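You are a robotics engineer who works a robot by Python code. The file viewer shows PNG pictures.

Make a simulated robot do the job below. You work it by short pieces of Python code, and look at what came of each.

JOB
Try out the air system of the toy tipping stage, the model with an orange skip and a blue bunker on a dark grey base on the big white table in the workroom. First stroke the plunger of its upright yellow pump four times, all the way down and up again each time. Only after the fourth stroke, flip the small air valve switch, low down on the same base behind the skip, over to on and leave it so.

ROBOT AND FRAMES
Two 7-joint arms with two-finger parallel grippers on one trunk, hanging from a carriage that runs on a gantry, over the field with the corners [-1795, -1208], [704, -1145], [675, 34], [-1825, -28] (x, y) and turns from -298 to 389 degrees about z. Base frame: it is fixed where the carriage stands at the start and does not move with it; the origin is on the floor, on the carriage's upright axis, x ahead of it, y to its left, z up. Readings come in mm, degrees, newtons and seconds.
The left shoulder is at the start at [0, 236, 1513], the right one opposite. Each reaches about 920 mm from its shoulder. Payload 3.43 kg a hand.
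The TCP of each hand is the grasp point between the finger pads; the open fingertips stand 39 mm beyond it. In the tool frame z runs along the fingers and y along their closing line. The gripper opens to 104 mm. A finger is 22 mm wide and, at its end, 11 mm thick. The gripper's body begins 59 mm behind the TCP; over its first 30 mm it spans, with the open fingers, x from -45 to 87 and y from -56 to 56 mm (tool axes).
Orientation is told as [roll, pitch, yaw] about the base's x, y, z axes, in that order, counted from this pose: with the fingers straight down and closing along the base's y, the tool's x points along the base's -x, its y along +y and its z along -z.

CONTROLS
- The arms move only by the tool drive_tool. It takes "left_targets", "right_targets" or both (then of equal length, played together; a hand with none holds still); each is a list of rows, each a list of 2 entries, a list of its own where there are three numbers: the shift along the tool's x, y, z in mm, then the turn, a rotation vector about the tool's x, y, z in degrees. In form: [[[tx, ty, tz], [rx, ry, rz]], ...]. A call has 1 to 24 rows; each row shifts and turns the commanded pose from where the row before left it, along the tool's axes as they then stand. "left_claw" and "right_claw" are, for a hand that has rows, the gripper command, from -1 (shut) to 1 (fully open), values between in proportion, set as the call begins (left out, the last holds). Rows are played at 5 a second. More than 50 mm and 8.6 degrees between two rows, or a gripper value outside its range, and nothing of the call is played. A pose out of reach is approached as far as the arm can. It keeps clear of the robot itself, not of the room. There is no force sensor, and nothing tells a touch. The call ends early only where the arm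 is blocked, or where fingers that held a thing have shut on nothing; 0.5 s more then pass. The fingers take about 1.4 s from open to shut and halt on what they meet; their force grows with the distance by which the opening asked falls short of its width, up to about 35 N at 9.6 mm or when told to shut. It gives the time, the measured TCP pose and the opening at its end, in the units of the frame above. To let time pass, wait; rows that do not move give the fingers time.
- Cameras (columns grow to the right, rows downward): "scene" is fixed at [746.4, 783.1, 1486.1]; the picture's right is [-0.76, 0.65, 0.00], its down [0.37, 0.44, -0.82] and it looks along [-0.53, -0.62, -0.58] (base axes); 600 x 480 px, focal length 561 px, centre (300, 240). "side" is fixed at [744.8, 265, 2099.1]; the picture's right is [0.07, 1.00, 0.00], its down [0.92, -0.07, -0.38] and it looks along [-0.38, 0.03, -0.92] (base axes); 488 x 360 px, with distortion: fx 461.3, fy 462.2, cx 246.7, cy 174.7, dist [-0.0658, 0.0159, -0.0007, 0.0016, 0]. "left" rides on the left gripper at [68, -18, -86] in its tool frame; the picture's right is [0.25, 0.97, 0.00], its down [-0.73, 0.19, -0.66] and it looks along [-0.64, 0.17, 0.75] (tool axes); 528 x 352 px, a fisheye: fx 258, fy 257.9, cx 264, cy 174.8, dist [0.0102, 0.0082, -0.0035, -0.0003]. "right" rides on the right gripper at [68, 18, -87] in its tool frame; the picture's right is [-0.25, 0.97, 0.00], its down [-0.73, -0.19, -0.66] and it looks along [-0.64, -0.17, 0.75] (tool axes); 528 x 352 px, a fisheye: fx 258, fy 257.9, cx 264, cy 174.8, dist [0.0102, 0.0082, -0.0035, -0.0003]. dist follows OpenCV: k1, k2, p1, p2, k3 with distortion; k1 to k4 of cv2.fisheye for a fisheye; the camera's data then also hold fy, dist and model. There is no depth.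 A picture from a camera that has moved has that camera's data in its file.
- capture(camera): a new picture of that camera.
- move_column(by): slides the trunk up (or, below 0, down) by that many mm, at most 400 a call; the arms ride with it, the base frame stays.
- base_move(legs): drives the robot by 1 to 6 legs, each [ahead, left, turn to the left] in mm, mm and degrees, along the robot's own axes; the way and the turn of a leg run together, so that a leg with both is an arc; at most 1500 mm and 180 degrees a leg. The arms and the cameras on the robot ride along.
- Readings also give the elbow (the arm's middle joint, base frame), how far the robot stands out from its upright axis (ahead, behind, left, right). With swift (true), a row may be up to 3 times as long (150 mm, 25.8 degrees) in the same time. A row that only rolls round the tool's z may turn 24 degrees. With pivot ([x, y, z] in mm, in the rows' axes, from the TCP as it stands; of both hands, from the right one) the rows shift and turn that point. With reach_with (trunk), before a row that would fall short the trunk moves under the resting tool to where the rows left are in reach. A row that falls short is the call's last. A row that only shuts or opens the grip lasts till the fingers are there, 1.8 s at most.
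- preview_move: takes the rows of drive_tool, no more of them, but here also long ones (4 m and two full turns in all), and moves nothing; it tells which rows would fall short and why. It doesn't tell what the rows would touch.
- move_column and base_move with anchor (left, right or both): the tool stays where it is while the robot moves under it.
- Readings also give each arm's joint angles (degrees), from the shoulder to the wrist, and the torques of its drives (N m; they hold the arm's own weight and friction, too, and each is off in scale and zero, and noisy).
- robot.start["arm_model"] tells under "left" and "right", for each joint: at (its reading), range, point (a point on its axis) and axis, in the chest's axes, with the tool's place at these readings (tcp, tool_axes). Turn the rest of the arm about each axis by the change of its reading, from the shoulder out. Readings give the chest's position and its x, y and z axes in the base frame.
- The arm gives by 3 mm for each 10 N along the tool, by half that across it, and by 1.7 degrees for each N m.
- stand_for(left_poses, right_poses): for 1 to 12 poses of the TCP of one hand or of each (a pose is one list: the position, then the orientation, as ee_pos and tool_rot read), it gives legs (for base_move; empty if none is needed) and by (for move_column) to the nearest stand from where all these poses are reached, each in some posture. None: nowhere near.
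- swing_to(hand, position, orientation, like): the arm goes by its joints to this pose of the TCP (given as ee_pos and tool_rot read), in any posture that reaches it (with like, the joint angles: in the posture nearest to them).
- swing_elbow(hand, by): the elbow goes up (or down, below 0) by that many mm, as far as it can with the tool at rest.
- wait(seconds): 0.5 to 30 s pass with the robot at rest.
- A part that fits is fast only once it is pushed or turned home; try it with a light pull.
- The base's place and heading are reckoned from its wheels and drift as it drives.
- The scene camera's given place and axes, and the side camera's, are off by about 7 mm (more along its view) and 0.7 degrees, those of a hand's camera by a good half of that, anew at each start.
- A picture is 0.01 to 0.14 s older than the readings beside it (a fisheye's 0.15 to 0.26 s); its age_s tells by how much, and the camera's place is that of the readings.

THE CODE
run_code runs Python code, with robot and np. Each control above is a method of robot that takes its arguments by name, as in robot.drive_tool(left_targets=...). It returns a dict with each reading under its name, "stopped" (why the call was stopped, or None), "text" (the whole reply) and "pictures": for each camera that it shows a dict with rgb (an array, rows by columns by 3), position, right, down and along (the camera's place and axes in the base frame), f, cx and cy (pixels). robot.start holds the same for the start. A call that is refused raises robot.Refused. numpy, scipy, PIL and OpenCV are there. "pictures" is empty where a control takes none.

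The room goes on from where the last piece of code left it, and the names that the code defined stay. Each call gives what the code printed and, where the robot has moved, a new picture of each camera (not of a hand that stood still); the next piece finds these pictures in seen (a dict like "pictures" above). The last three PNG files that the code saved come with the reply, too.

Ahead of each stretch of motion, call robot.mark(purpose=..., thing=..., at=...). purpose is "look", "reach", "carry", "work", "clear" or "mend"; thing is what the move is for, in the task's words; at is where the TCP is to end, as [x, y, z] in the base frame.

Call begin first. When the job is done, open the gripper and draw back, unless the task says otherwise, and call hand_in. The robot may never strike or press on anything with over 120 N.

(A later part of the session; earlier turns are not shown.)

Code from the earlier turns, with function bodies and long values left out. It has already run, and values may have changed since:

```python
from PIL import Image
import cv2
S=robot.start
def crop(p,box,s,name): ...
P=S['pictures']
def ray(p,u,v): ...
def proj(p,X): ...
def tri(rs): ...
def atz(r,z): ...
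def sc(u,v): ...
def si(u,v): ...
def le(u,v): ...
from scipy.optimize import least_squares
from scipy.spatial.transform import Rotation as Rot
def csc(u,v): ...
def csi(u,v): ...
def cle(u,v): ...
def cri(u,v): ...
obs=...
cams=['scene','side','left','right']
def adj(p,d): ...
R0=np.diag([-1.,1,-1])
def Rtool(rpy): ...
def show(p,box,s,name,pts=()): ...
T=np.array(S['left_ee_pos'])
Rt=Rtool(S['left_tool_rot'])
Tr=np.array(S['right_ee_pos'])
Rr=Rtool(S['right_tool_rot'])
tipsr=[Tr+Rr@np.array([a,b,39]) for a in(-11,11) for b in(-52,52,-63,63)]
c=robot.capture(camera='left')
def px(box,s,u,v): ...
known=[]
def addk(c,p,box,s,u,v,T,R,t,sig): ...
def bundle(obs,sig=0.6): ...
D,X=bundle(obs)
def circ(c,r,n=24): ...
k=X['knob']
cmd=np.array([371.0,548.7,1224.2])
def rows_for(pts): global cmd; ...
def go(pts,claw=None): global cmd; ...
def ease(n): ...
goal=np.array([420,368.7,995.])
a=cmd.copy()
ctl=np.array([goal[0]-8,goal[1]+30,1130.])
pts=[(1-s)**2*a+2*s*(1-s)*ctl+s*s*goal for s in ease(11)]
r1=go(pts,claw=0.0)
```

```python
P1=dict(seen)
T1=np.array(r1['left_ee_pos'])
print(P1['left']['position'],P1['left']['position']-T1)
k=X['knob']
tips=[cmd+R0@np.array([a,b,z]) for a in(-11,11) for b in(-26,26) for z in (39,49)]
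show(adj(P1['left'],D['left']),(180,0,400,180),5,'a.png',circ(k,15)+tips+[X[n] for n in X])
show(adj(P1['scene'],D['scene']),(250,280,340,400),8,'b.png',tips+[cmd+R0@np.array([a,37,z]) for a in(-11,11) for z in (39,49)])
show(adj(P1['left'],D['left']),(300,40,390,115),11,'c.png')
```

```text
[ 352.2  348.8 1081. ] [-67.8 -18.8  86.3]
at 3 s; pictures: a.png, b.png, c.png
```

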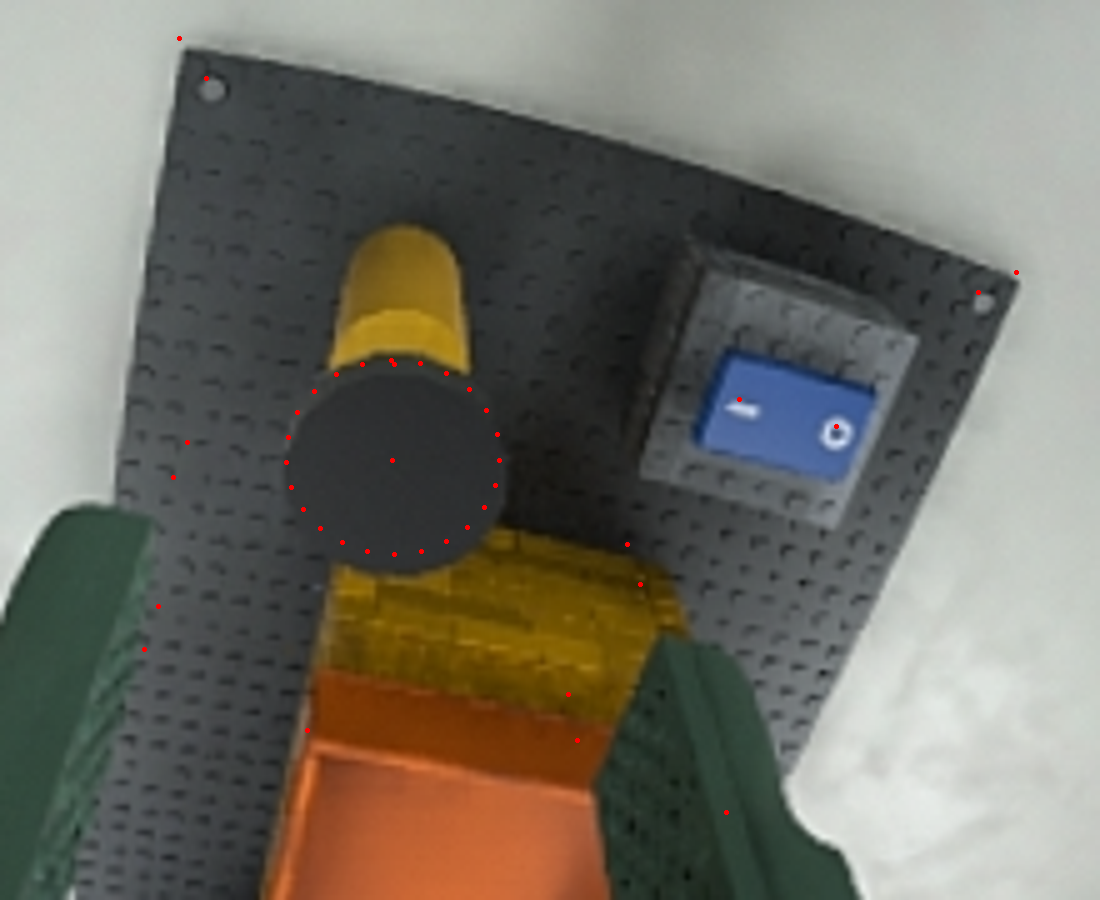

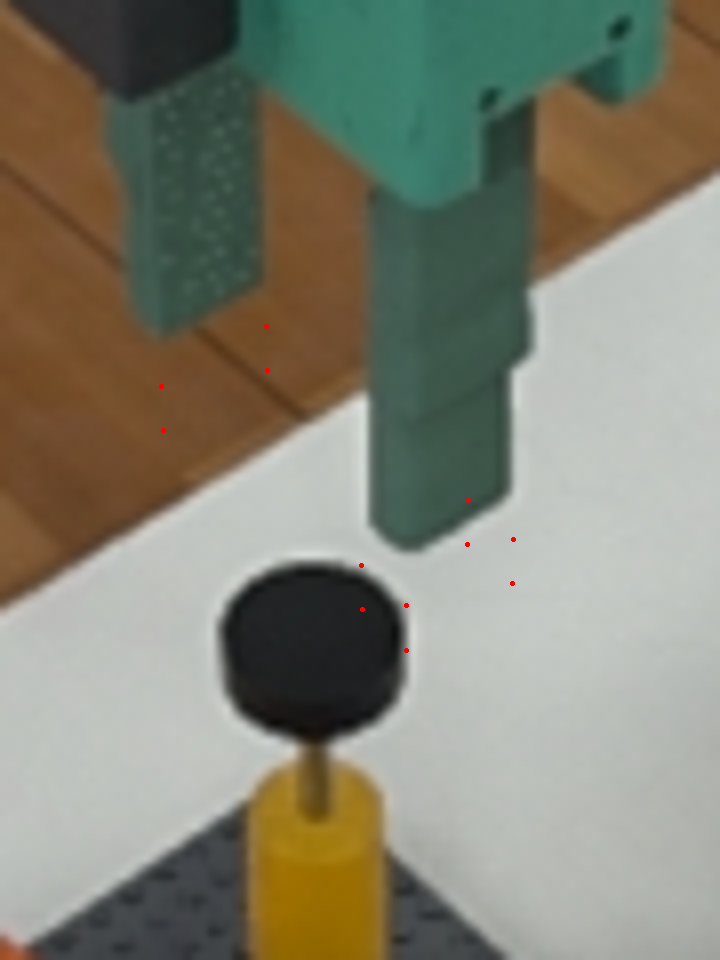

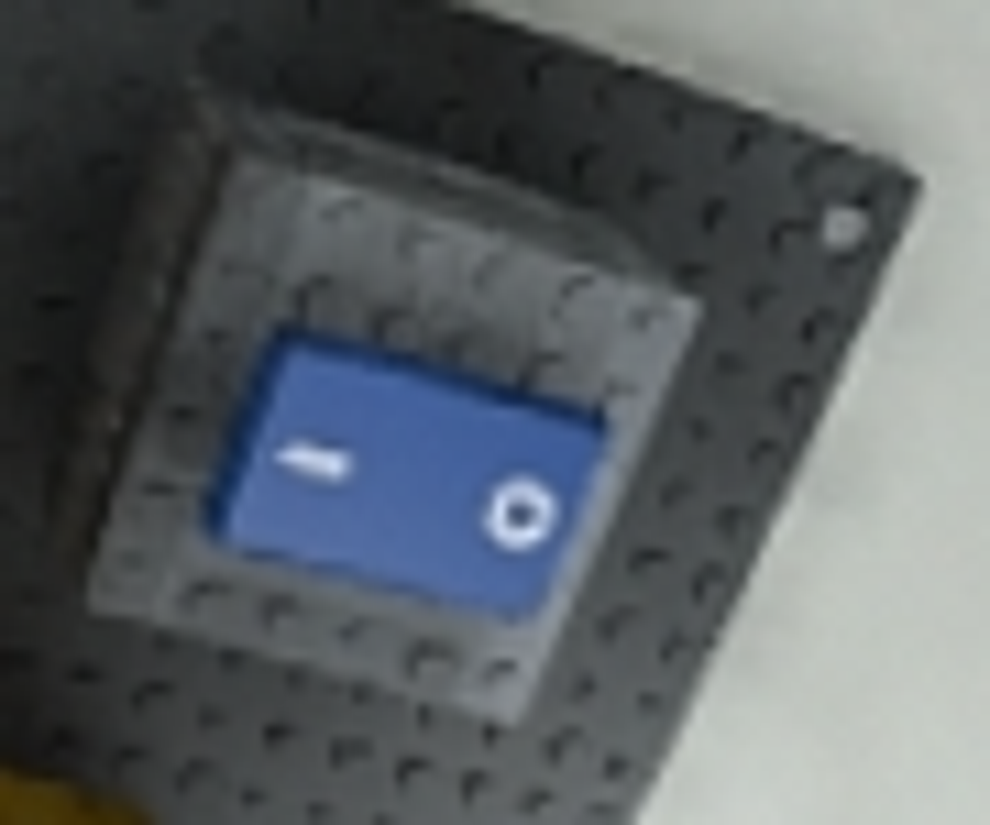

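```python
def cl1(u,v): return ('left',P1['left'],*px((180,0),5,u,v))
def cl1c(u,v): return ('left',P1['left'],*px((300,40),11,u,v))
obs['knob'].append(cl1(396,472));obs['I'].append(cl1c(317,460));obs['O'].append(cl1c(520,513))
obs['corner'].append(cl1c(926,178));obs['screw'].append(cl1c(843,227));obs['corner2'].append(cl1(185,47));obs['screw2'].append(cl1(212,89))
obs['skipm'].append(cl1(311,742))
obs['rk_mm']=[csc(577,535),cl1c(285,343)]
obs['rk_pm']=[csc(511,585),cl1c(218,542)]
obs['rk_mp']=[csc(683,644),cl1c(609,425)]
obs['rk_pp']=[csc(616,693),cl1c(531,620)]
obs['h_mp']=[csc(746,645),cl1c(703,303),cle(681,203)]
obs['h_pp']=[csc(587,768),cl1c(516,726),cle(655,374)]
obs['h_pm']=[csc(443,624),cl1c(85,609),cle(477,348)]
def bundle(obs,known2,sig=0.5):
    names=list(obs)
    X0=np.array([tri([ray(p,u,v) for c,p,u,v in obs[n]])[0] for n in names])
    pr={'scene':[5,5,9,.5,.5,.5],'side':[5,5,9,.5,.5,.5],'left':[2.5,2.5,4,.3,.3,.3],'right':[2.5,2.5,4,.3,.3,.3]}
    nz=1+max(k[-1] for k in known2)
    def f(x):
        D={c:x[6*i:6*i+6] for i,c in enumerate(cams)};X=x[24:-nz].reshape(-1,3);Z=x[-nz:]
        r=[D[c]/np.array(pr[c]) for c in cams]
        for n,Xi in zip(names,X):
            for c,p,u,v in obs[n]:
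                r.append((proj(adj(p,D[c]),Xi)[0]-[u,v])/sig)
        for c,p,u,v,Xk,sg in known: r.append((proj(adj(p,D[c]),Xk)[0]-[u,v])/sg)
        for c,p,u,v,Xk,sg,i in known2: r.append((proj(adj(p,D[c]),Xk-[0,0,Z[i]])[0]-[u,v])/sg)
        return np.concatenate(r)
    s=least_squares(f,np.r_[np.zeros(24),X0.ravel(),[28]*nz])
    C=np.linalg.inv(s.jac.T@s.jac);sd=np.sqrt(np.diag(C))[24:-nz].reshape(-1,3)
    D={c:s.x[6*i:6*i+6] for i,c in enumerate(cams)};X=dict(zip(names,s.x[24:-nz].reshape(-1,3)))
    for c in cams: print(c,np.round(D[c],2).tolist())
    k=24
    for n,e in zip(names,sd):
        m=len(obs[n])*2
        print(n,X[n],e,s.fun[k:k+m]*sig);k+=m
    print(s.fun[k:],'tip z',s.x[-nz:])
    return D,X
known2=[]
Tm=np.array([420,368.1,994.8])
for (u,v),t in [((153,515),(11,-26,0)),((133,700),(-11,-26,0)),((661,637),(11,26,0)),((595,785),(-11,26,0))]:
    known2.append(('left',P1['left'],*px((180,0),5,u,v),Tm+R0@np.array(t,float),2.,0))
for (u,v),t in [((163,340),(-11,-26,0)),((265,283),(11,-26,0)),((412,556),(-11,37,0)),((513,493),(11,37,0))]:
    known2.append(('scene',P1['scene'],*px((250,280),8,u,v),Tm+R0@np.array(t,float),.7,0))
D,X=bundle(obs,known2)
k=X['knob']
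show(adj(P1['left'],D['left']),(220,30,300,130),9,'a.png',circ(k,15)+circ(k-[0,0,10],15)+circ(X['cyltop'],12))
```

```text
scene [1.42, 4.78, 9.61, -0.19, -0.46, -0.17]
side [-2.11, 0.43, 6.09, -0.12, -0.56, 0.07]
left [4.31, -1.14, -0.94, -0.5, 0.31, 0.09]
right [-0.63, 0.51, 5.25, -0.24, -0.16, 0.06]
knob [421.3 369.1 913. ] [0.5 0.5 1.1] [ 0.3  0.5 -0.3 -0.2 -0.8 -0.1  0.1  0.1  0.1  0. ]
I [419.5 438.7 840.8] [0.7 0.6 1.3] [-0.1 -0.1 -0.1 -0.2  0.4  0.   0.1  0.1 -0.1 -0. ]
O [419.1 460.8 837.9] [0.7 0.7 1.3] [-0.2 -0.1 -0.2  0.   0.2 -0.  -0.4 -0.1  0.2  0.1]
corner [378.3 504.  801.2] [0.8 0.8 1.5] [ 0.1 -0.1 -0.3  0.1  0.3  0.1 -0.1  0.1]
screw [386.6 496.7 802.6] [0.8 0.8 1.5] [-0.2 -0.1  0.1  0.   0.3  0.  -0.1 -0.1]
corner2 [383.1 313.4 800.9] [0.7 0.8 3.3] [ 0.2  0.1 -0.  -0.  -0.  -0. ]
screw2 [390.5 321.  802.9] [0.8 0.7 3.1] [ 0.1 -0.   0.1  0.3 -0.1 -0.2]
skipm [488.2 369.5 887.4] [0.6 0.5 1.1] [-0.3 -0.   0.6 -0.2 -0.1  0.1  0.1 -0.1 -0.  -0.2]
skipp [486.2 452.8 887.3] [0.7 0.7 1.3] [ 0.4  0.1 -0.1  0.3 -0.3  0.1 -0.   0.1]
cyltop [421.9 369.  868.8] [0.8 0.9 1.4] [ 0. -0. -0.  0.]
rk_mm [409.9 432.2 840.1] [0.7 0.7 1.4] [-0.2  0.   0.1 -0.1]
rk_pm [430.1 433.1 840.4] [0.7 0.7 1.3] [-0. -0.  0. -0.]
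rk_mp [408.5 466.2 835.5] [0.7 0.8 1.4] [-0.  0.  0. -0.]
rk_pp [429.1 466.6 837.1] [0.7 0.8 1.3] [-0.1  0.   0.1 -0.1]
h_mp [395.  472.5 829.9] [0.7 0.8 1.4] [-0.1 -0.1  0.  -0.1  0.1  0.2]
h_pp [442.8 473.2 830.2] [0.8 0.7 1.3] [ 0.2  0.2  0.1  0.  -0.5 -0. ]
h_pm [443.7 426.  831.3] [0.7 0.7 1.3] [ 0.1 -0.2 -0.3  0.1  0.5  0. ]
[ 1.1 -0.4  0.7 -0.1  0.6 -0.5 -0.1  0.9 -0.2 -0.5  0.7  0.5 -0.3 -0.6
 -0.2  0.6 -0.1  0.1  0.4 -0.1 -0.2  0.1  0.2 -0.3 -0.1  0.   0.  -0.
 -0.1  0.3  0.2 -0.1  0.4  0.3 -0.5 -0.3 -0.7 -0.6 -1.   0.7 -0.3  0.
  0.4 -0.4 -0.7  0.4  0.5 -0.1] tip z [28.8]
at 3 s; pictures: a.png
```

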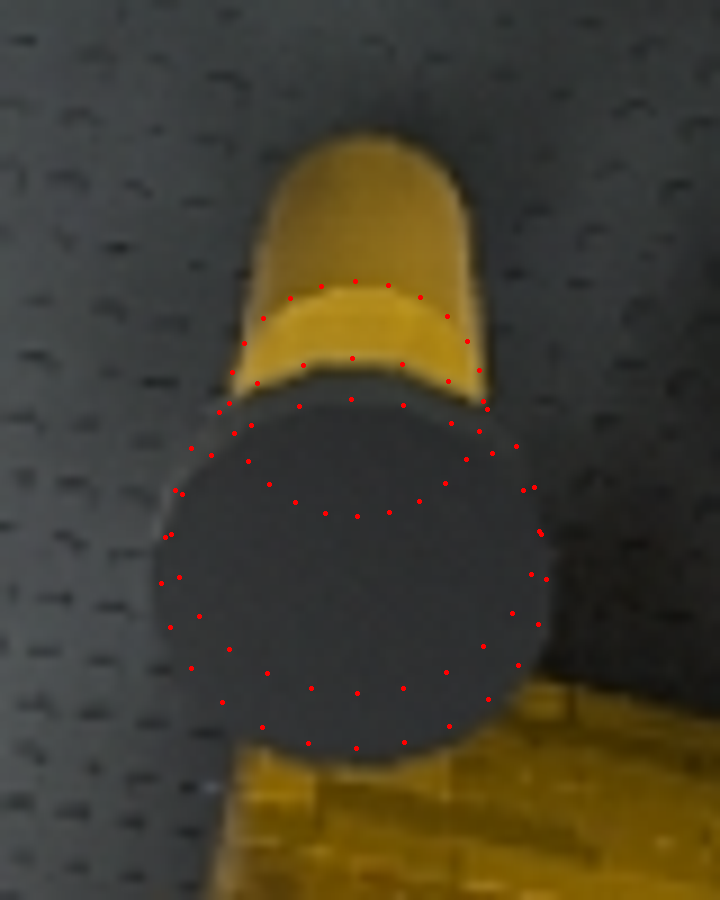

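```python
goal=np.array([421.6,369.6,923.])
robot.mark(purpose='reach',thing='plunger of the yellow pump',at=goal.tolist())
a=cmd.copy()
r2=go([a+(goal-a)*s for s in ease(6)])
r3=go([goal],claw=-1)
P3=r3['pictures']
tips=[np.array(r3['left_ee_pos'])+R0@np.array([a,b,23]) for a in(-11,11) for b in(-15,15,26)]
show(adj(P3['scene'],D['scene']),(250,320,340,430),8,'a.png',tips)
show(adj(P3['left'],D['left']),(180,60,340,220),5,'b.png',tips)
```

```text
cmd [421.6 369.6 923. ] meas [422.2, 368.6, 924.0] [0.0, 0.1, 0.0] w 51.9 stop None 
 tq [-0.95, 12.38, 11.71, 7.14, 0.05, 0.12, -0.04] q [17.5, -6.1, 25.2, 65.6, 148.3, 102.0, 130.8] elbow [65.2, 258.8, 1211.1] chest [0.2, 0.2, 1512.3]
cmd [421.6 369.6 923. ] meas [422.0, 368.9, 922.2] [0.0, 0.1, 0.0] w 31.9 stop None 
 tq [0.46, 13.6, 12.11, 7.33, -0.33, -0.35, -0.06] q [17.5, -6.2, 25.2, 65.6, 148.3, 102.0, 130.8] elbow [66.2, 256.5, 1212.7] chest [0.2, -0.2, 1512.3]
Traceback (most recent call last):
  File "code10", line 9, in <module>
    show(adj(P3['scene'],D['scene']),(250,320,340,430),8,'a.png',tips)
             ~~^^^^^^^^^
KeyError: 'scene'
at 6 s; pictures: scene, left, side
```

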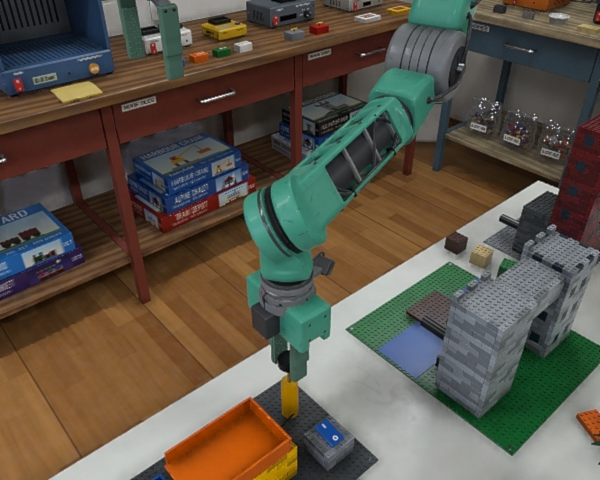

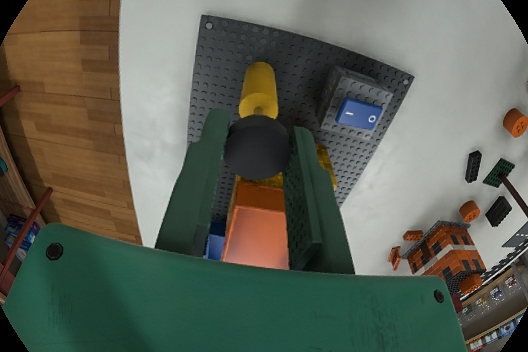

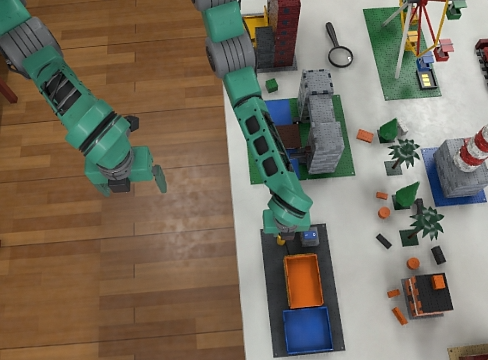

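```python
P3=dict(seen)
print(r3['text'])
tips=[np.array([421.8,369,922.8])+R0@np.array([a,b,23]) for a in(-11,11) for b in(-16,16,27)]
show(adj(P3['scene'],D['scene']),(250,320,340,430),8,'a.png',tips)
show(adj(P3['left'],D['left']),(180,50,340,220),5,'b.png',tips+circ([421.7,369.1,913.3],16))
print(P3['left']['position'])
print(robot.preview_move(left_targets=[[[0,0,40],[0,0,0]]])['text'])
```

```text
time: 5.6
left_ee_pos: [422.0, 368.9, 922.2]
left_tool_rot: [0.0, 0.1, 0.0]
left_grip_width: 31.9
left_joint angles: [17.5, -6.2, 25.2, 65.6, 148.3, 102.0, 130.8]
left_joint torques: [0.46, 13.6, 12.11, 7.33, -0.33, -0.35, -0.06]
left_elbow: [66.2, 256.5, 1212.7]
right_ee_pos: [399.9, 48.1, 1260.4]
right_tool_rot: [0.0, 0.0, -0.1]
right_grip_width: 104.1
right_joint angles: [-35.4, -8.4, 78.0, 48.5, 105.7, 164.0, 141.1]
right_joint torques: [0.59, 14.83, 16.64, 7.95, 0.2, 0.01, 0.06]
right_elbow: [115.6, -153.0, 1330.1]
left joints allow a turn about the tool's z of: [300.0, -40.0]
trunk travel left (down, up): [-526.0, 114.0]
robot x, y, heading: [1.8, -0.8, -0.1]
stands out: [485.0, 104.0, 431.0, 335.0]
chest position: [0.2, -0.2, 1512.3]
chest axes: [[1.0, -0.0001, 0.0], [0.0001, 1.0, -0.0004], [0.0, 0.0004, 1.0]]
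[ 352.7  348.7 1009.5]
every row is in reach
at 6 s; pictures: scene, side, a.png, b.png
```

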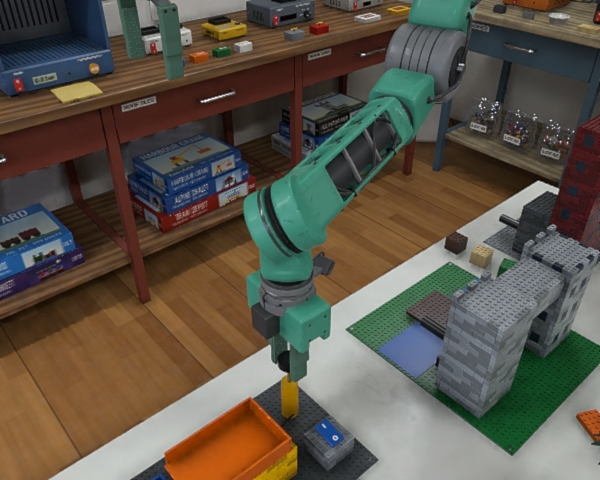

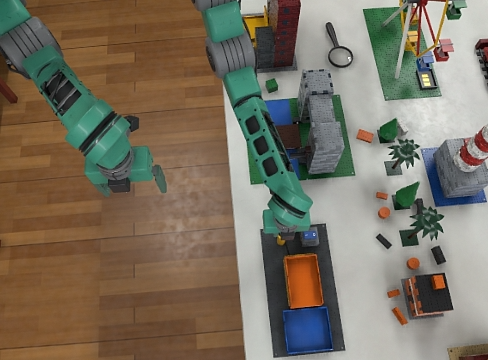

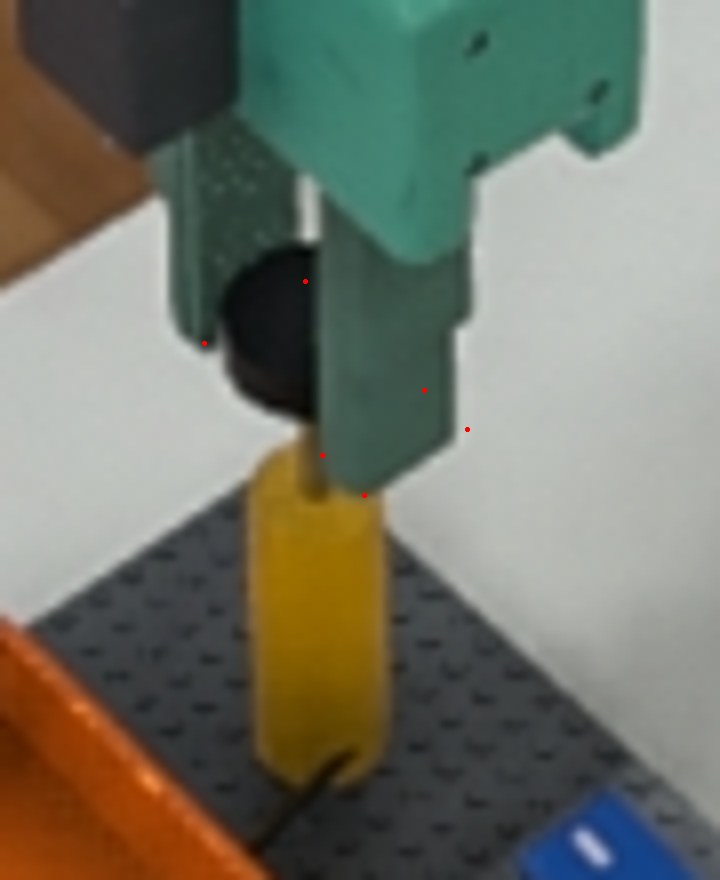

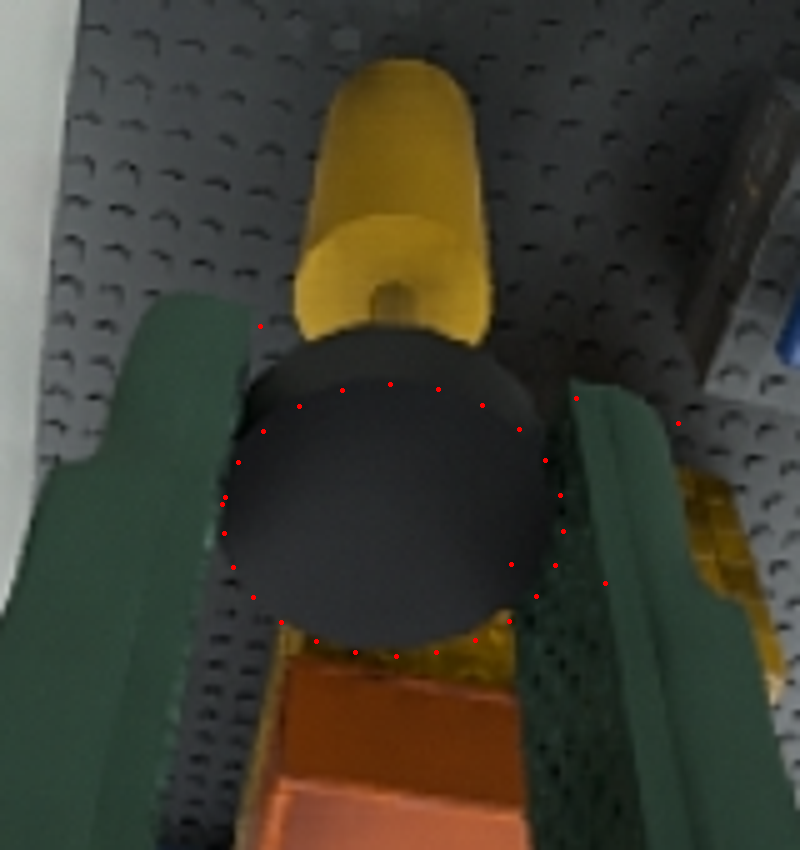

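```python
top=cmd.copy()
robot.mark(purpose='work',thing='plunger of the yellow pump',at=(top-[0,0,34]).tolist())
r4=go([top-np.array([0,0,30])*s for s in ease(6)])
P4={c:robot.capture(camera=c)['pictures'][c] for c in('scene','left')}
print(P4['left']['position'])
kk=np.array([421.7,369.1,913.3])
show(adj(P4['scene'],D['scene']),(250,320,340,430),8,'a.png',circ(kk-[0,0,30],16))
show(adj(P4['left'],D['left']),(180,50,340,220),5,'b.png',circ(kk-[0,0,30],16))
```

```text
cmd [421.6 369.6 893. ] meas [420.7, 368.0, 896.6] [0.0, 0.1, 0.0] w 31.9 stop None 
 tq [0.58, 13.28, 10.5, 6.01, -0.4, -1.39, 0.04] q [17.5, -3.6, 22.0, 62.2, 150.7, 96.6, 133.2] elbow [74.2, 260.0, 1210.5] chest [0.0, -0.1, 1512.3]
[354.2 350.5 982.2]
at 7 s; pictures: scene, left, side, a.png, b.png
```

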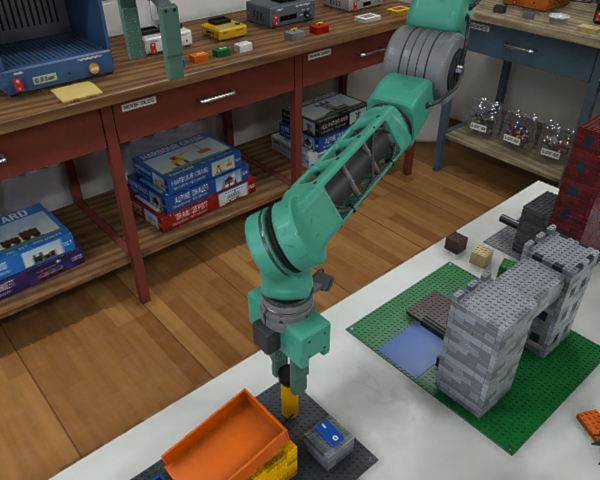

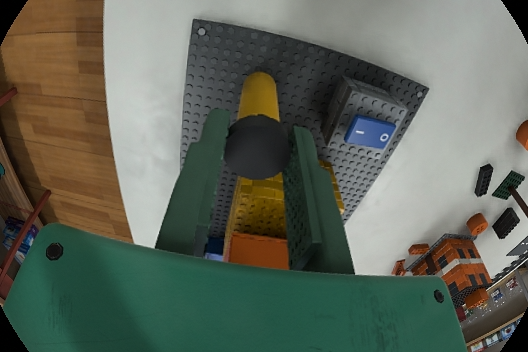

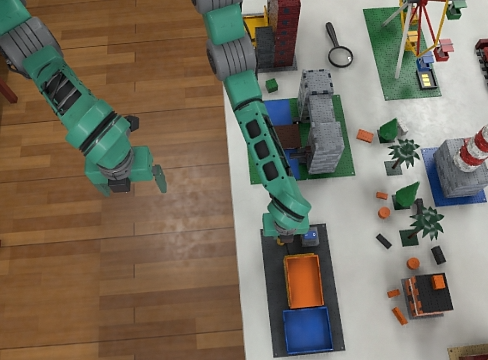

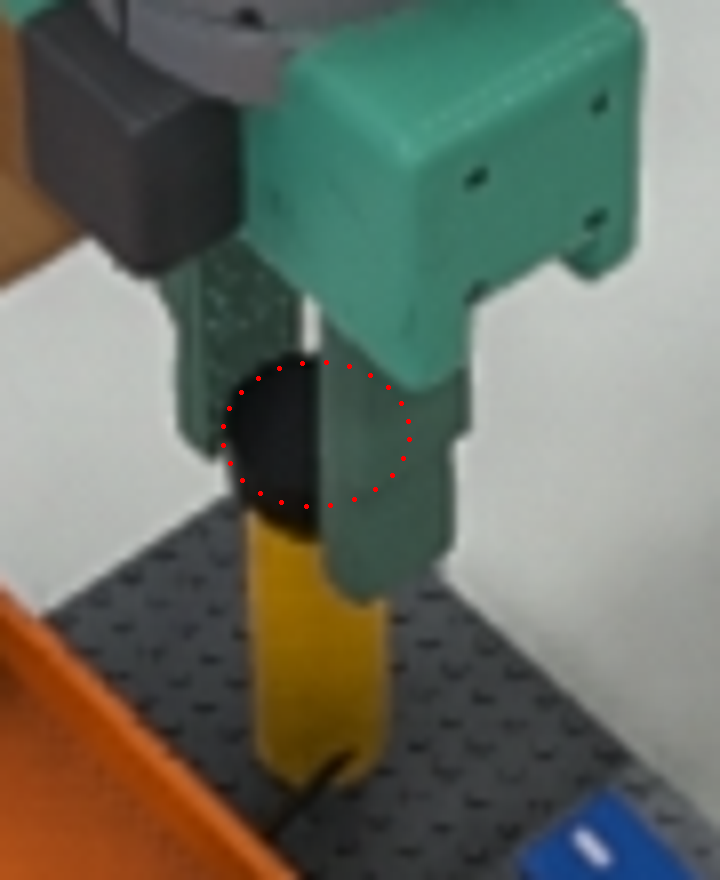

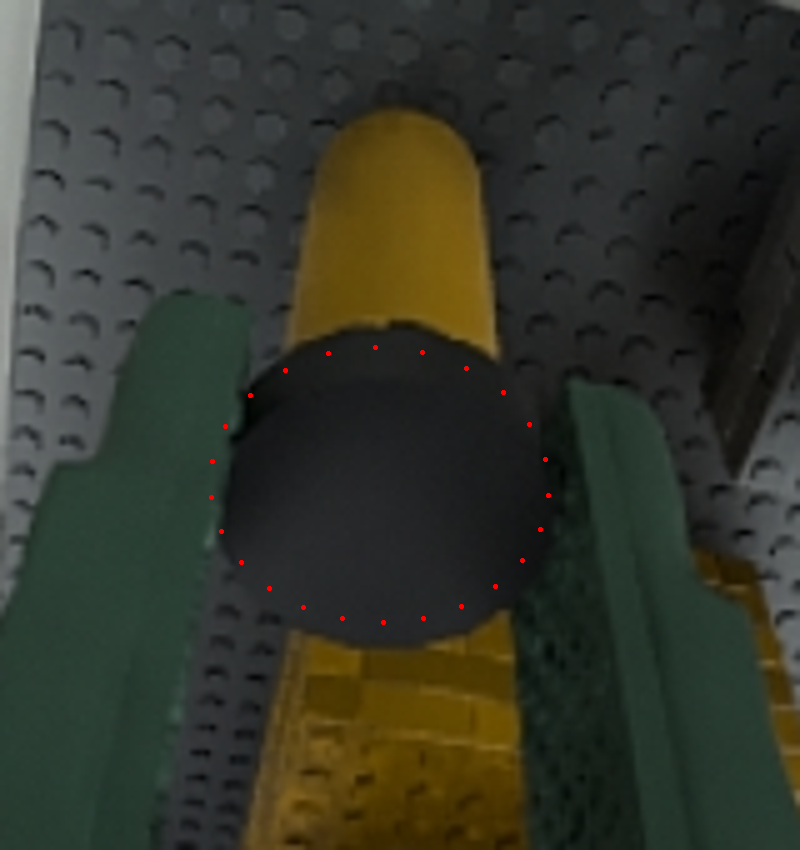

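```python
r5=go([top-np.array([0,0,d]) for d in (33,36,38)])
P5={c:robot.capture(camera=c)['pictures'][c] for c in('scene','left')}
print(P5['left']['position'])
show(adj(P5['scene'],D['scene']),(250,320,340,430),8,'a.png',circ(kk-[0,0,30],16))
show(adj(P5['left'],D['left']),(180,50,340,220),5,'b.png',circ(kk-[0,0,30],16))
def shift(pa,pb,box):
    A=cv2.cvtColor(pa['rgb'],cv2.COLOR_RGB2GRAY).astype(np.float32);B=cv2.cvtColor(pb['rgb'],cv2.COLOR_RGB2GRAY).astype(np.float32)
    s=8
    t=cv2.resize(A[box[1]:box[3],box[0]:box[2]],None,fx=s,fy=s,interpolation=cv2.INTER_CUBIC)
    m=25
    w=cv2.resize(B[box[1]-m:box[3]+m,box[0]-m:box[2]+m],None,fx=s,fy=s,interpolation=cv2.INTER_CUBIC)
    res=cv2.matchTemplate(w,t,cv2.TM_CCOEFF_NORMED);_,v,_,l=cv2.minMaxLoc(res)
    return l[0]/s-m,l[1]/s-m,round(v,3)
ps=adj(P['scene'],D['scene'])
ppm=(proj(ps,[445,400,1000-30])-proj(ps,[445,400,1000]))[0]/30
gbox=(255,298,322,332)
for q in (P4,P5):
    s_=shift(P3['scene'],q['scene'],gbox);print(s_,s_[1]/ppm[1])
```

```text
cmd [421.6 369.6 885. ] meas [423.1, 369.0, 894.6] [0.0, 0.1, 0.0] w 31.9 stop None 
 tq [0.24, 11.27, 8.05, 3.84, -0.33, -3.28, 0.16] q [17.4, -3.0, 21.6, 61.6, 151.0, 95.9, 133.6] elbow [75.0, 259.6, 1208.0] chest [-0.7, 1.5, 1512.7]
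[353.5 349.1 980.6]
(0.625, 16.75, 0.977) 28.449589109407555
(0.75, 18.625, 0.971) 31.634244606729293
at 8 s; pictures: scene, left, side, a.png, b.png
```

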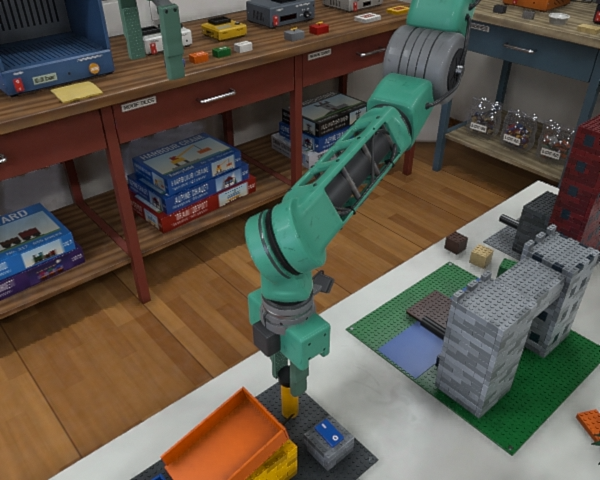

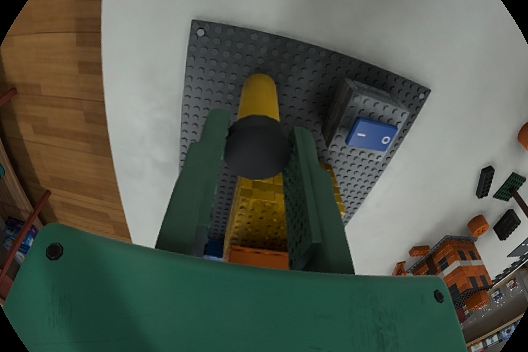

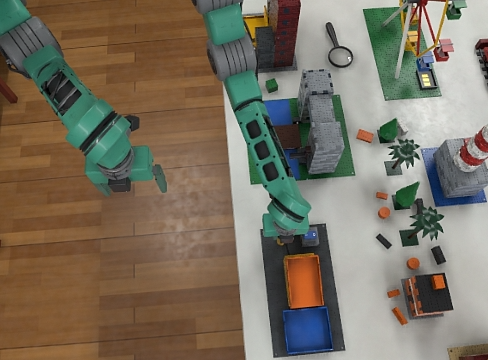

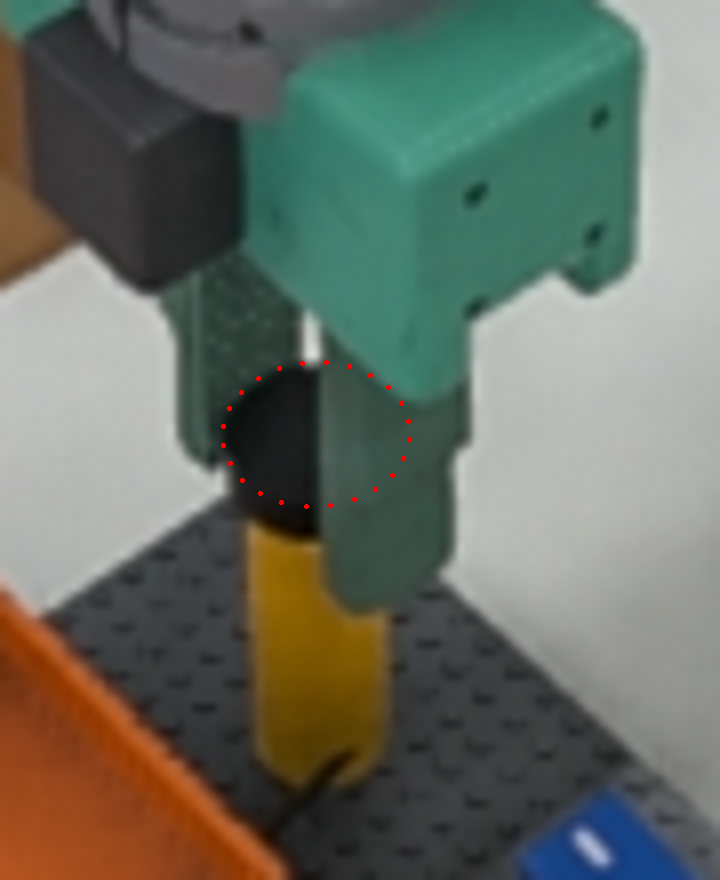

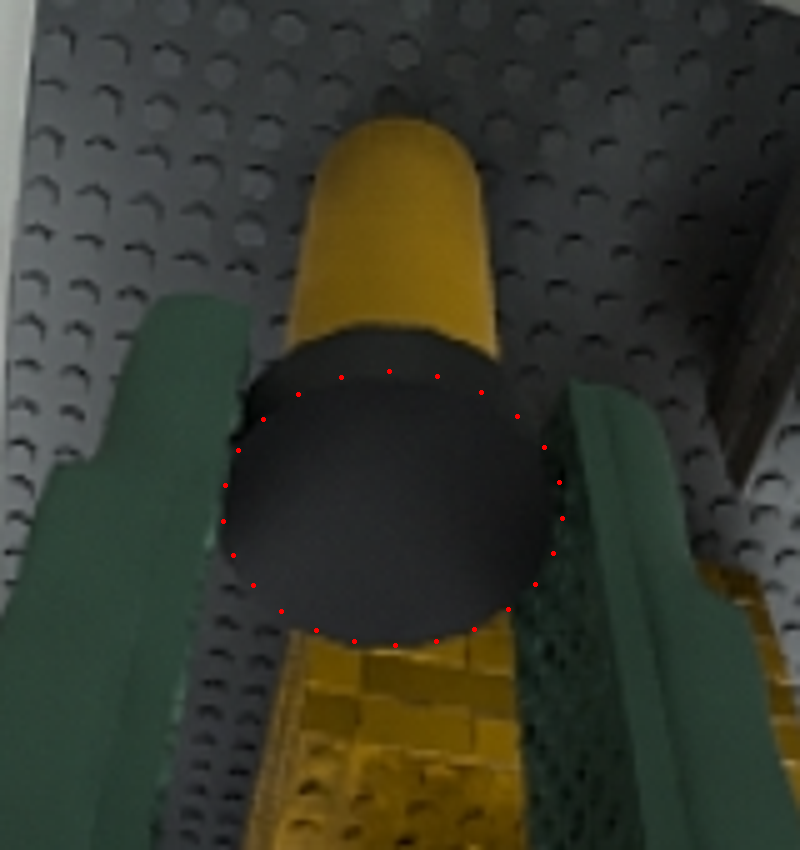

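```python
up=top+[0,0,0.5];dn=top-[0,0,36]
def leg(goal,n=5):
    a=cmd.copy();return [a+(goal-a)*s for s in ease(n)]
def snap(): return {c:robot.capture(camera=c)['pictures'][c] for c in('scene','left')}
robot.mark(purpose='work',thing='plunger of the yellow pump',at=up.tolist())
go(leg(up));U1=snap()
robot.mark(purpose='work',thing='plunger of the yellow pump',at=dn.tolist())
go(leg(dn));D2=snap()
for q in (U1,D2):
    s_=shift(P3['scene'],q['scene'],gbox);print(s_,s_[1]/ppm[1])
def strip(ps_,cam,box,s,name):
    ims=[Image.fromarray(q[cam]['rgb']).crop(box) for q in ps_]
    W=Image.new('RGB',(sum(i.width for i in ims),ims[0].height))
    for j,i in enumerate(ims): W.paste(i,(j*i.width,0))
    W.resize((W.width*s,W.height*s),Image.BICUBIC).save(name)
strip([P3,P5,U1,D2],'scene',(220,300,340,480),3,'a.png')
strip([P3,P5,U1,D2],'left',(200,50,320,230),3,'b.png')
```

```text
cmd [421.6 369.6 923.5] meas [422.6, 368.4, 923.5] [0.0, 0.1, 0.0] w 31.9 stop None 
 tq [0.09, 13.15, 12.55, 8.11, -0.56, -0.3, 0.12] q [17.5, -6.1, 25.0, 65.8, 148.3, 102.1, 130.7] elbow [68.4, 256.5, 1209.3] chest [0.3, 0.1, 1511.7]
cmd [421.6 369.6 887. ] meas [420.9, 367.6, 893.3] [0.0, 0.1, 0.0] w 31.9 stop None 
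 tq [0.64, 11.89, 8.96, 4.57, -0.62, -2.45, 0.04] q [17.5, -3.0, 21.4, 61.8, 151.0, 96.0, 133.5] elbow [75.2, 259.2, 1209.5] chest [-0.4, -0.5, 1513.8]
(0.0, 0.0, 0.997) 0.0
(0.75, 18.625, 0.969) 31.634244606729293
at 11 s; pictures: scene, side, a.png, b.png
```

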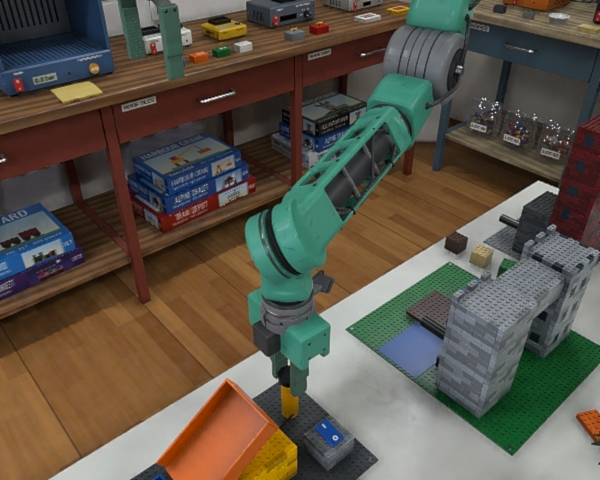

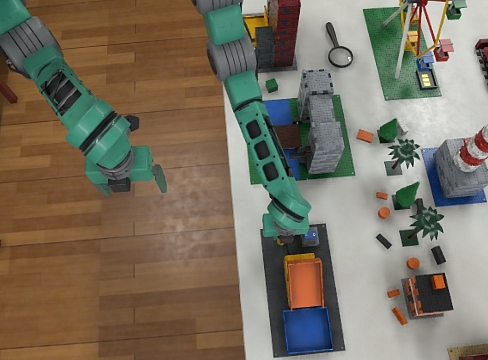

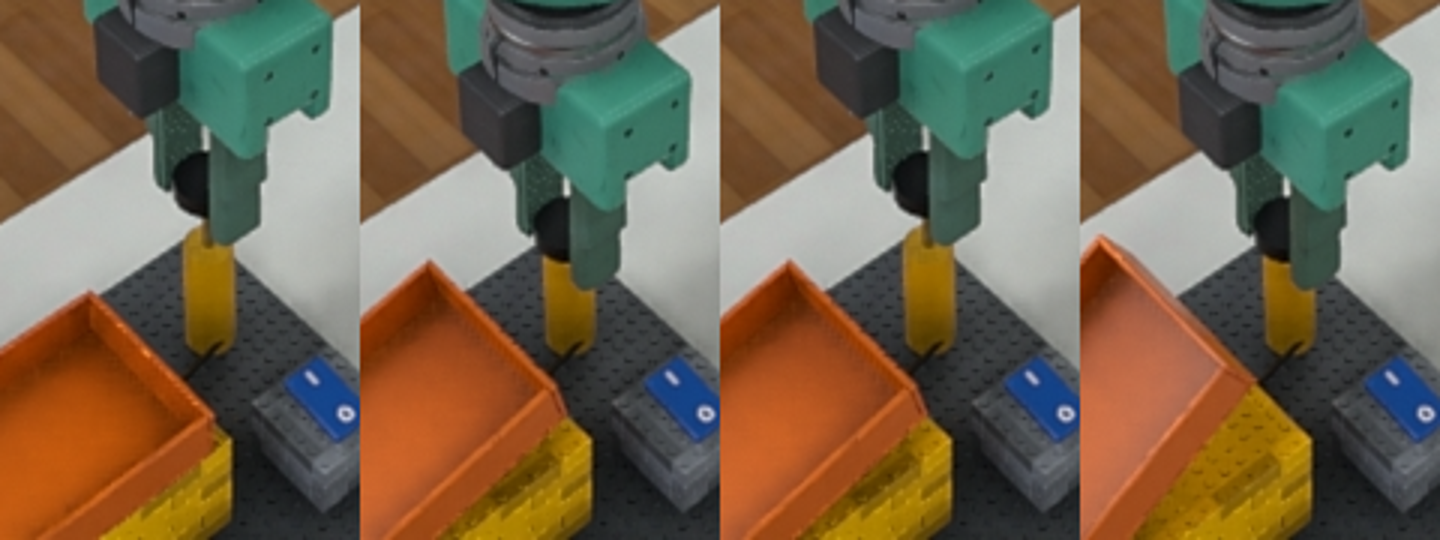

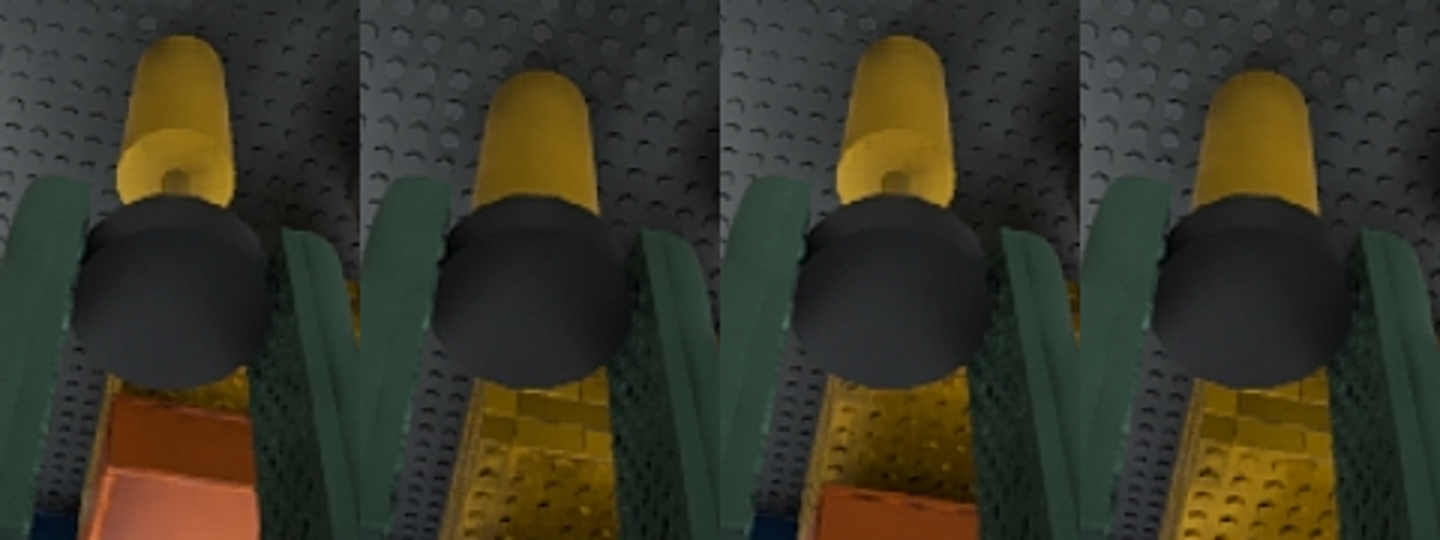

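```python
shots=[]
for g in (up,dn,up,dn,up):
    robot.mark(purpose='work',thing='plunger of the yellow pump',at=g.tolist())
    r=go(leg(g));q=snap();shots.append(q)
    s_=shift(P3['scene'],q['scene'],gbox);print(s_)
    want=0 if g is up else 18.6
    if r['stopped'] or abs(s_[1]-want)>1: print('unexpected');break
strip(shots,'scene',(170,300,340,480),2,'a.png')
strip(shots,'left',(200,50,320,230),2,'b.png')
```

```text
cmd [421.6 369.6 923.5] meas [421.2, 367.5, 923.9] [0.0, 0.1, 0.0] w 31.9 stop None 
 tq [1.13, 12.71, 12.3, 7.81, -0.76, -0.32, 0.08] q [17.6, -6.1, 24.8, 66.0, 148.2, 102.1, 130.7] elbow [63.3, 255.2, 1207.9] chest [-0.3, -0.3, 1512.7]
(0.0, 0.0, 0.997)
cmd [421.6 369.6 887. ] meas [422.1, 367.5, 893.4] [-0.1, 0.1, 0.0] w 31.9 stop None 
 tq [0.7, 11.28, 8.85, 4.8, -0.64, -2.63, 0.23] q [17.5, -3.0, 21.2, 62.0, 151.0, 96.0, 133.5] elbow [74.9, 258.4, 1212.3] chest [0.4, 0.8, 1512.0]
(0.75, 18.5, 0.972)
cmd [421.6 369.6 923.5] meas [421.1, 367.7, 922.6] [0.0, 0.1, 0.0] w 31.9 stop None 
 tq [0.11, 13.76, 12.53, 7.82, -0.41, -0.1, -0.03] q [17.5, -6.0, 24.5, 66.2, 148.2, 102.2, 130.7] elbow [66.8, 257.7, 1212.2] chest [0.1, 0.2, 1511.4]
(0.0, 0.25, 0.99)
cmd [421.6 369.6 887. ] meas [420.9, 368.7, 893.4] [-0.1, 0.1, 0.0] w 31.9 stop None 
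 tq [0.9, 12.03, 8.7, 4.39, -0.5, -2.57, 0.21] q [17.5, -2.9, 21.0, 62.1, 151.0, 96.1, 133.4] elbow [74.4, 260.3, 1209.2] chest [-0.4, 0.3, 1511.8]
(0.75, 18.625, 0.971)
cmd [421.6 369.6 923.5] meas [421.7, 368.1, 923.7] [-0.1, 0.1, 0.0] w 31.9 stop None 
 tq [0.91, 13.19, 12.35, 7.81, -0.37, -0.21, -0.09] q [17.5, -5.8, 24.3, 66.2, 148.2, 102.3, 130.7] elbow [67.7, 256.2, 1211.2] chest [0.1, 0.2, 1511.4]
(0.0, 0.25, 0.99)
at 17 s; pictures: scene, left, side, a.png, b.png
```

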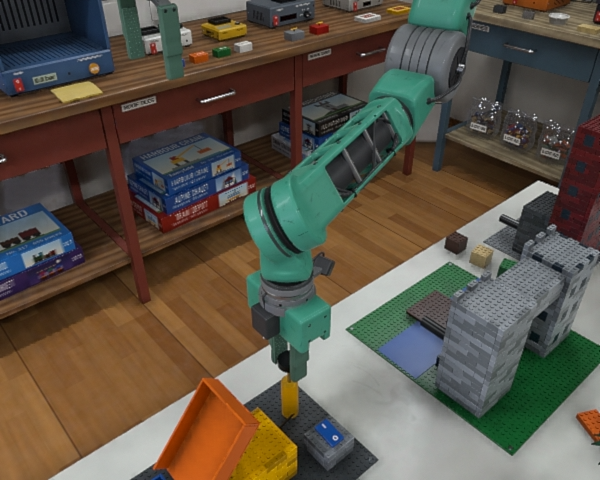

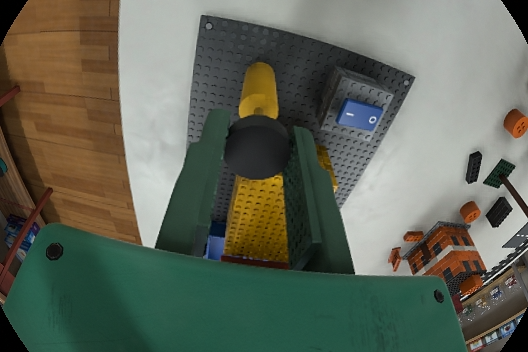

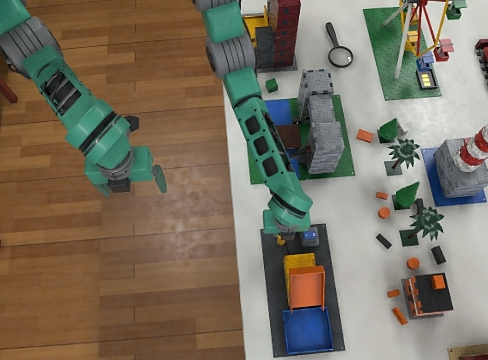

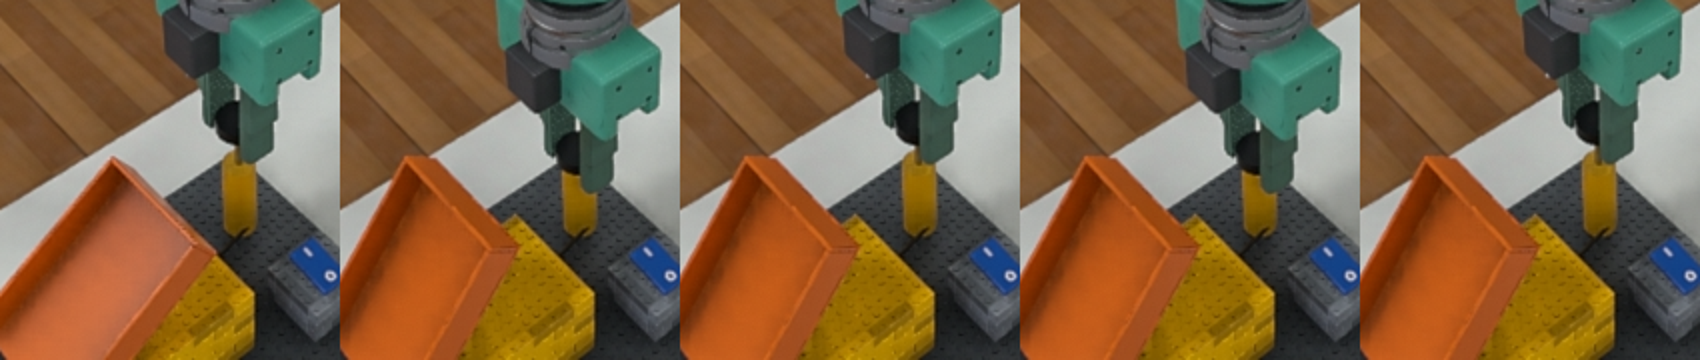

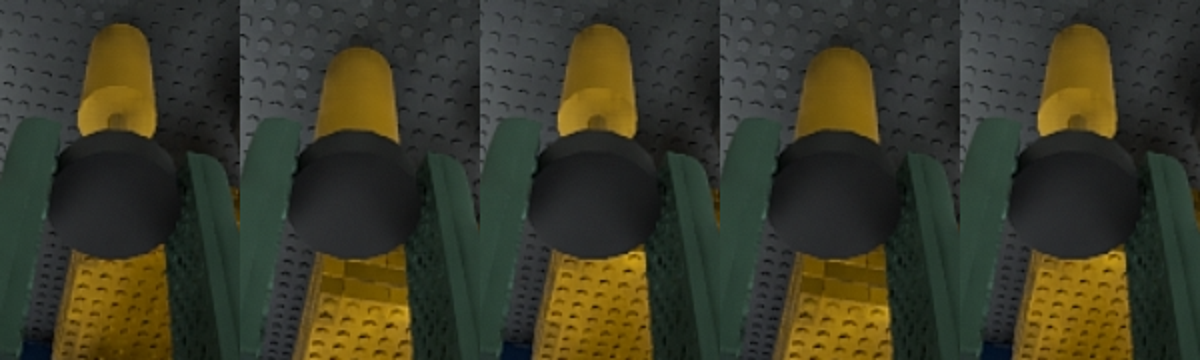

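```python
cmdR=R0.copy()
def prow(poses):
    rows=[];c=cmd.copy();Rc=cmdR.copy()
    for p,R in poses:
        rows.append([(Rc.T@(p-c)).tolist(),np.degrees(Rot.from_matrix(Rc.T@R).as_rotvec()).tolist()]);c=p;Rc=R
    return rows,c,Rc
def gop(poses,claw=None):
    global cmd,cmdR
    rows,c,Rc=prow(poses)
    kw={} if claw is None else {'left_claw':claw}
    r=robot.drive_tool(left_targets=rows,**kw)
    cmd,cmdR=c,Rc
    print('cmd',cmd,'meas',r['left_ee_pos'],r['left_tool_rot'],'w',r['left_grip_width'],'stop',r['stopped'],'\n tq',r['left_joint torques'],'q',r['left_joint angles'],'elbow',r['left_elbow'])
    return r
Rp=Rtool([-20,0,0])
edge=np.array([0,9.,18.3])   # pressing edge in the tool frame
def tcp_for(e): return np.array(e,float)-Rp@edge+[0,0.6,0]
hover=tcp_for([419.6,436.5,855]);press=tcp_for([419.6,436.5,834]);print(hover,press)
lift=cmd+[0,0,34]
def bez(a,b,c,d,s): return (1-s)**3*a+3*s*(1-s)**2*b+3*s*s*(1-s)*c+s**3*d
path=[]
for s in ease(11):
    p=bez(lift,lift+[0,45,12],hover+[0,3,85],hover,s)
    path.append((p,Rtool([-20*min(1,s/0.85),0,0])))
# clearance to the knob (y 353..385, z 903..913.5) in the y-z plane, fingers taken as still open to 52 for the first rows
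def dist(q): return np.hypot(max(0,abs(q[1]-369)-16),max(0,q[2]-913.5))
for i,(p,R) in enumerate(path):
    w=max(0,52-74*max(0,(i+1)*0.2-0.5));tz=18.5+w*0.197
    pts=[(0,-w/2-11,tz),(0,-w/2,tz),(0,-w/2-20,tz-25),(0,-w/2-20,tz-60),(0,-56,-59)]
    print(p,round(w),[round(dist(p+R@np.array(t))) for t in pts])
print(robot.preview_move(left_targets=prow([(lift,R0)]+path+[(press,Rp)])[0])['text'])
```

```text
[419.6 434.9 875.3] [419.6 434.9 854.3]
[421.6 372.7 958.3] 52 [24, 18, 49, 81, 110]
[421.6 380.9 960.1] 52 [22, 19, 48, 81, 111]
[421.4 392.  961.6] 45 [23, 23, 49, 84, 112]
[421.2 404.2 961.1] 30 [27, 25, 53, 87, 113]
[420.8 415.4 956.8] 15 [27, 30, 52, 87, 111]
[420.4 424.4 947.4] 0 [31, 38, 50, 84, 104]
[420.  430.6 932.9] 0 [30, 40, 42, 75, 92]
[419.8 433.9 914.6] 0 [32, 43, 35, 64, 77]
[419.6 435.1 895.8] 0 [33, 44, 34, 53, 60]
[419.6 435.1 881.1] 0 [33, 44, 33, 47, 46]
[419.6 434.9 875.3] 0 [33, 44, 33, 46, 40]
left hand would fall short: row 12, 13 (row 12: joint 5 at its end (1 is at the shoulder); short by 8.0 mm and 0.0 degrees; another posture of the arm reaches the last pose; with reach_with the robot looks for a place from which the rows are in reach)
at 17 s; pictures: scene, side
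```

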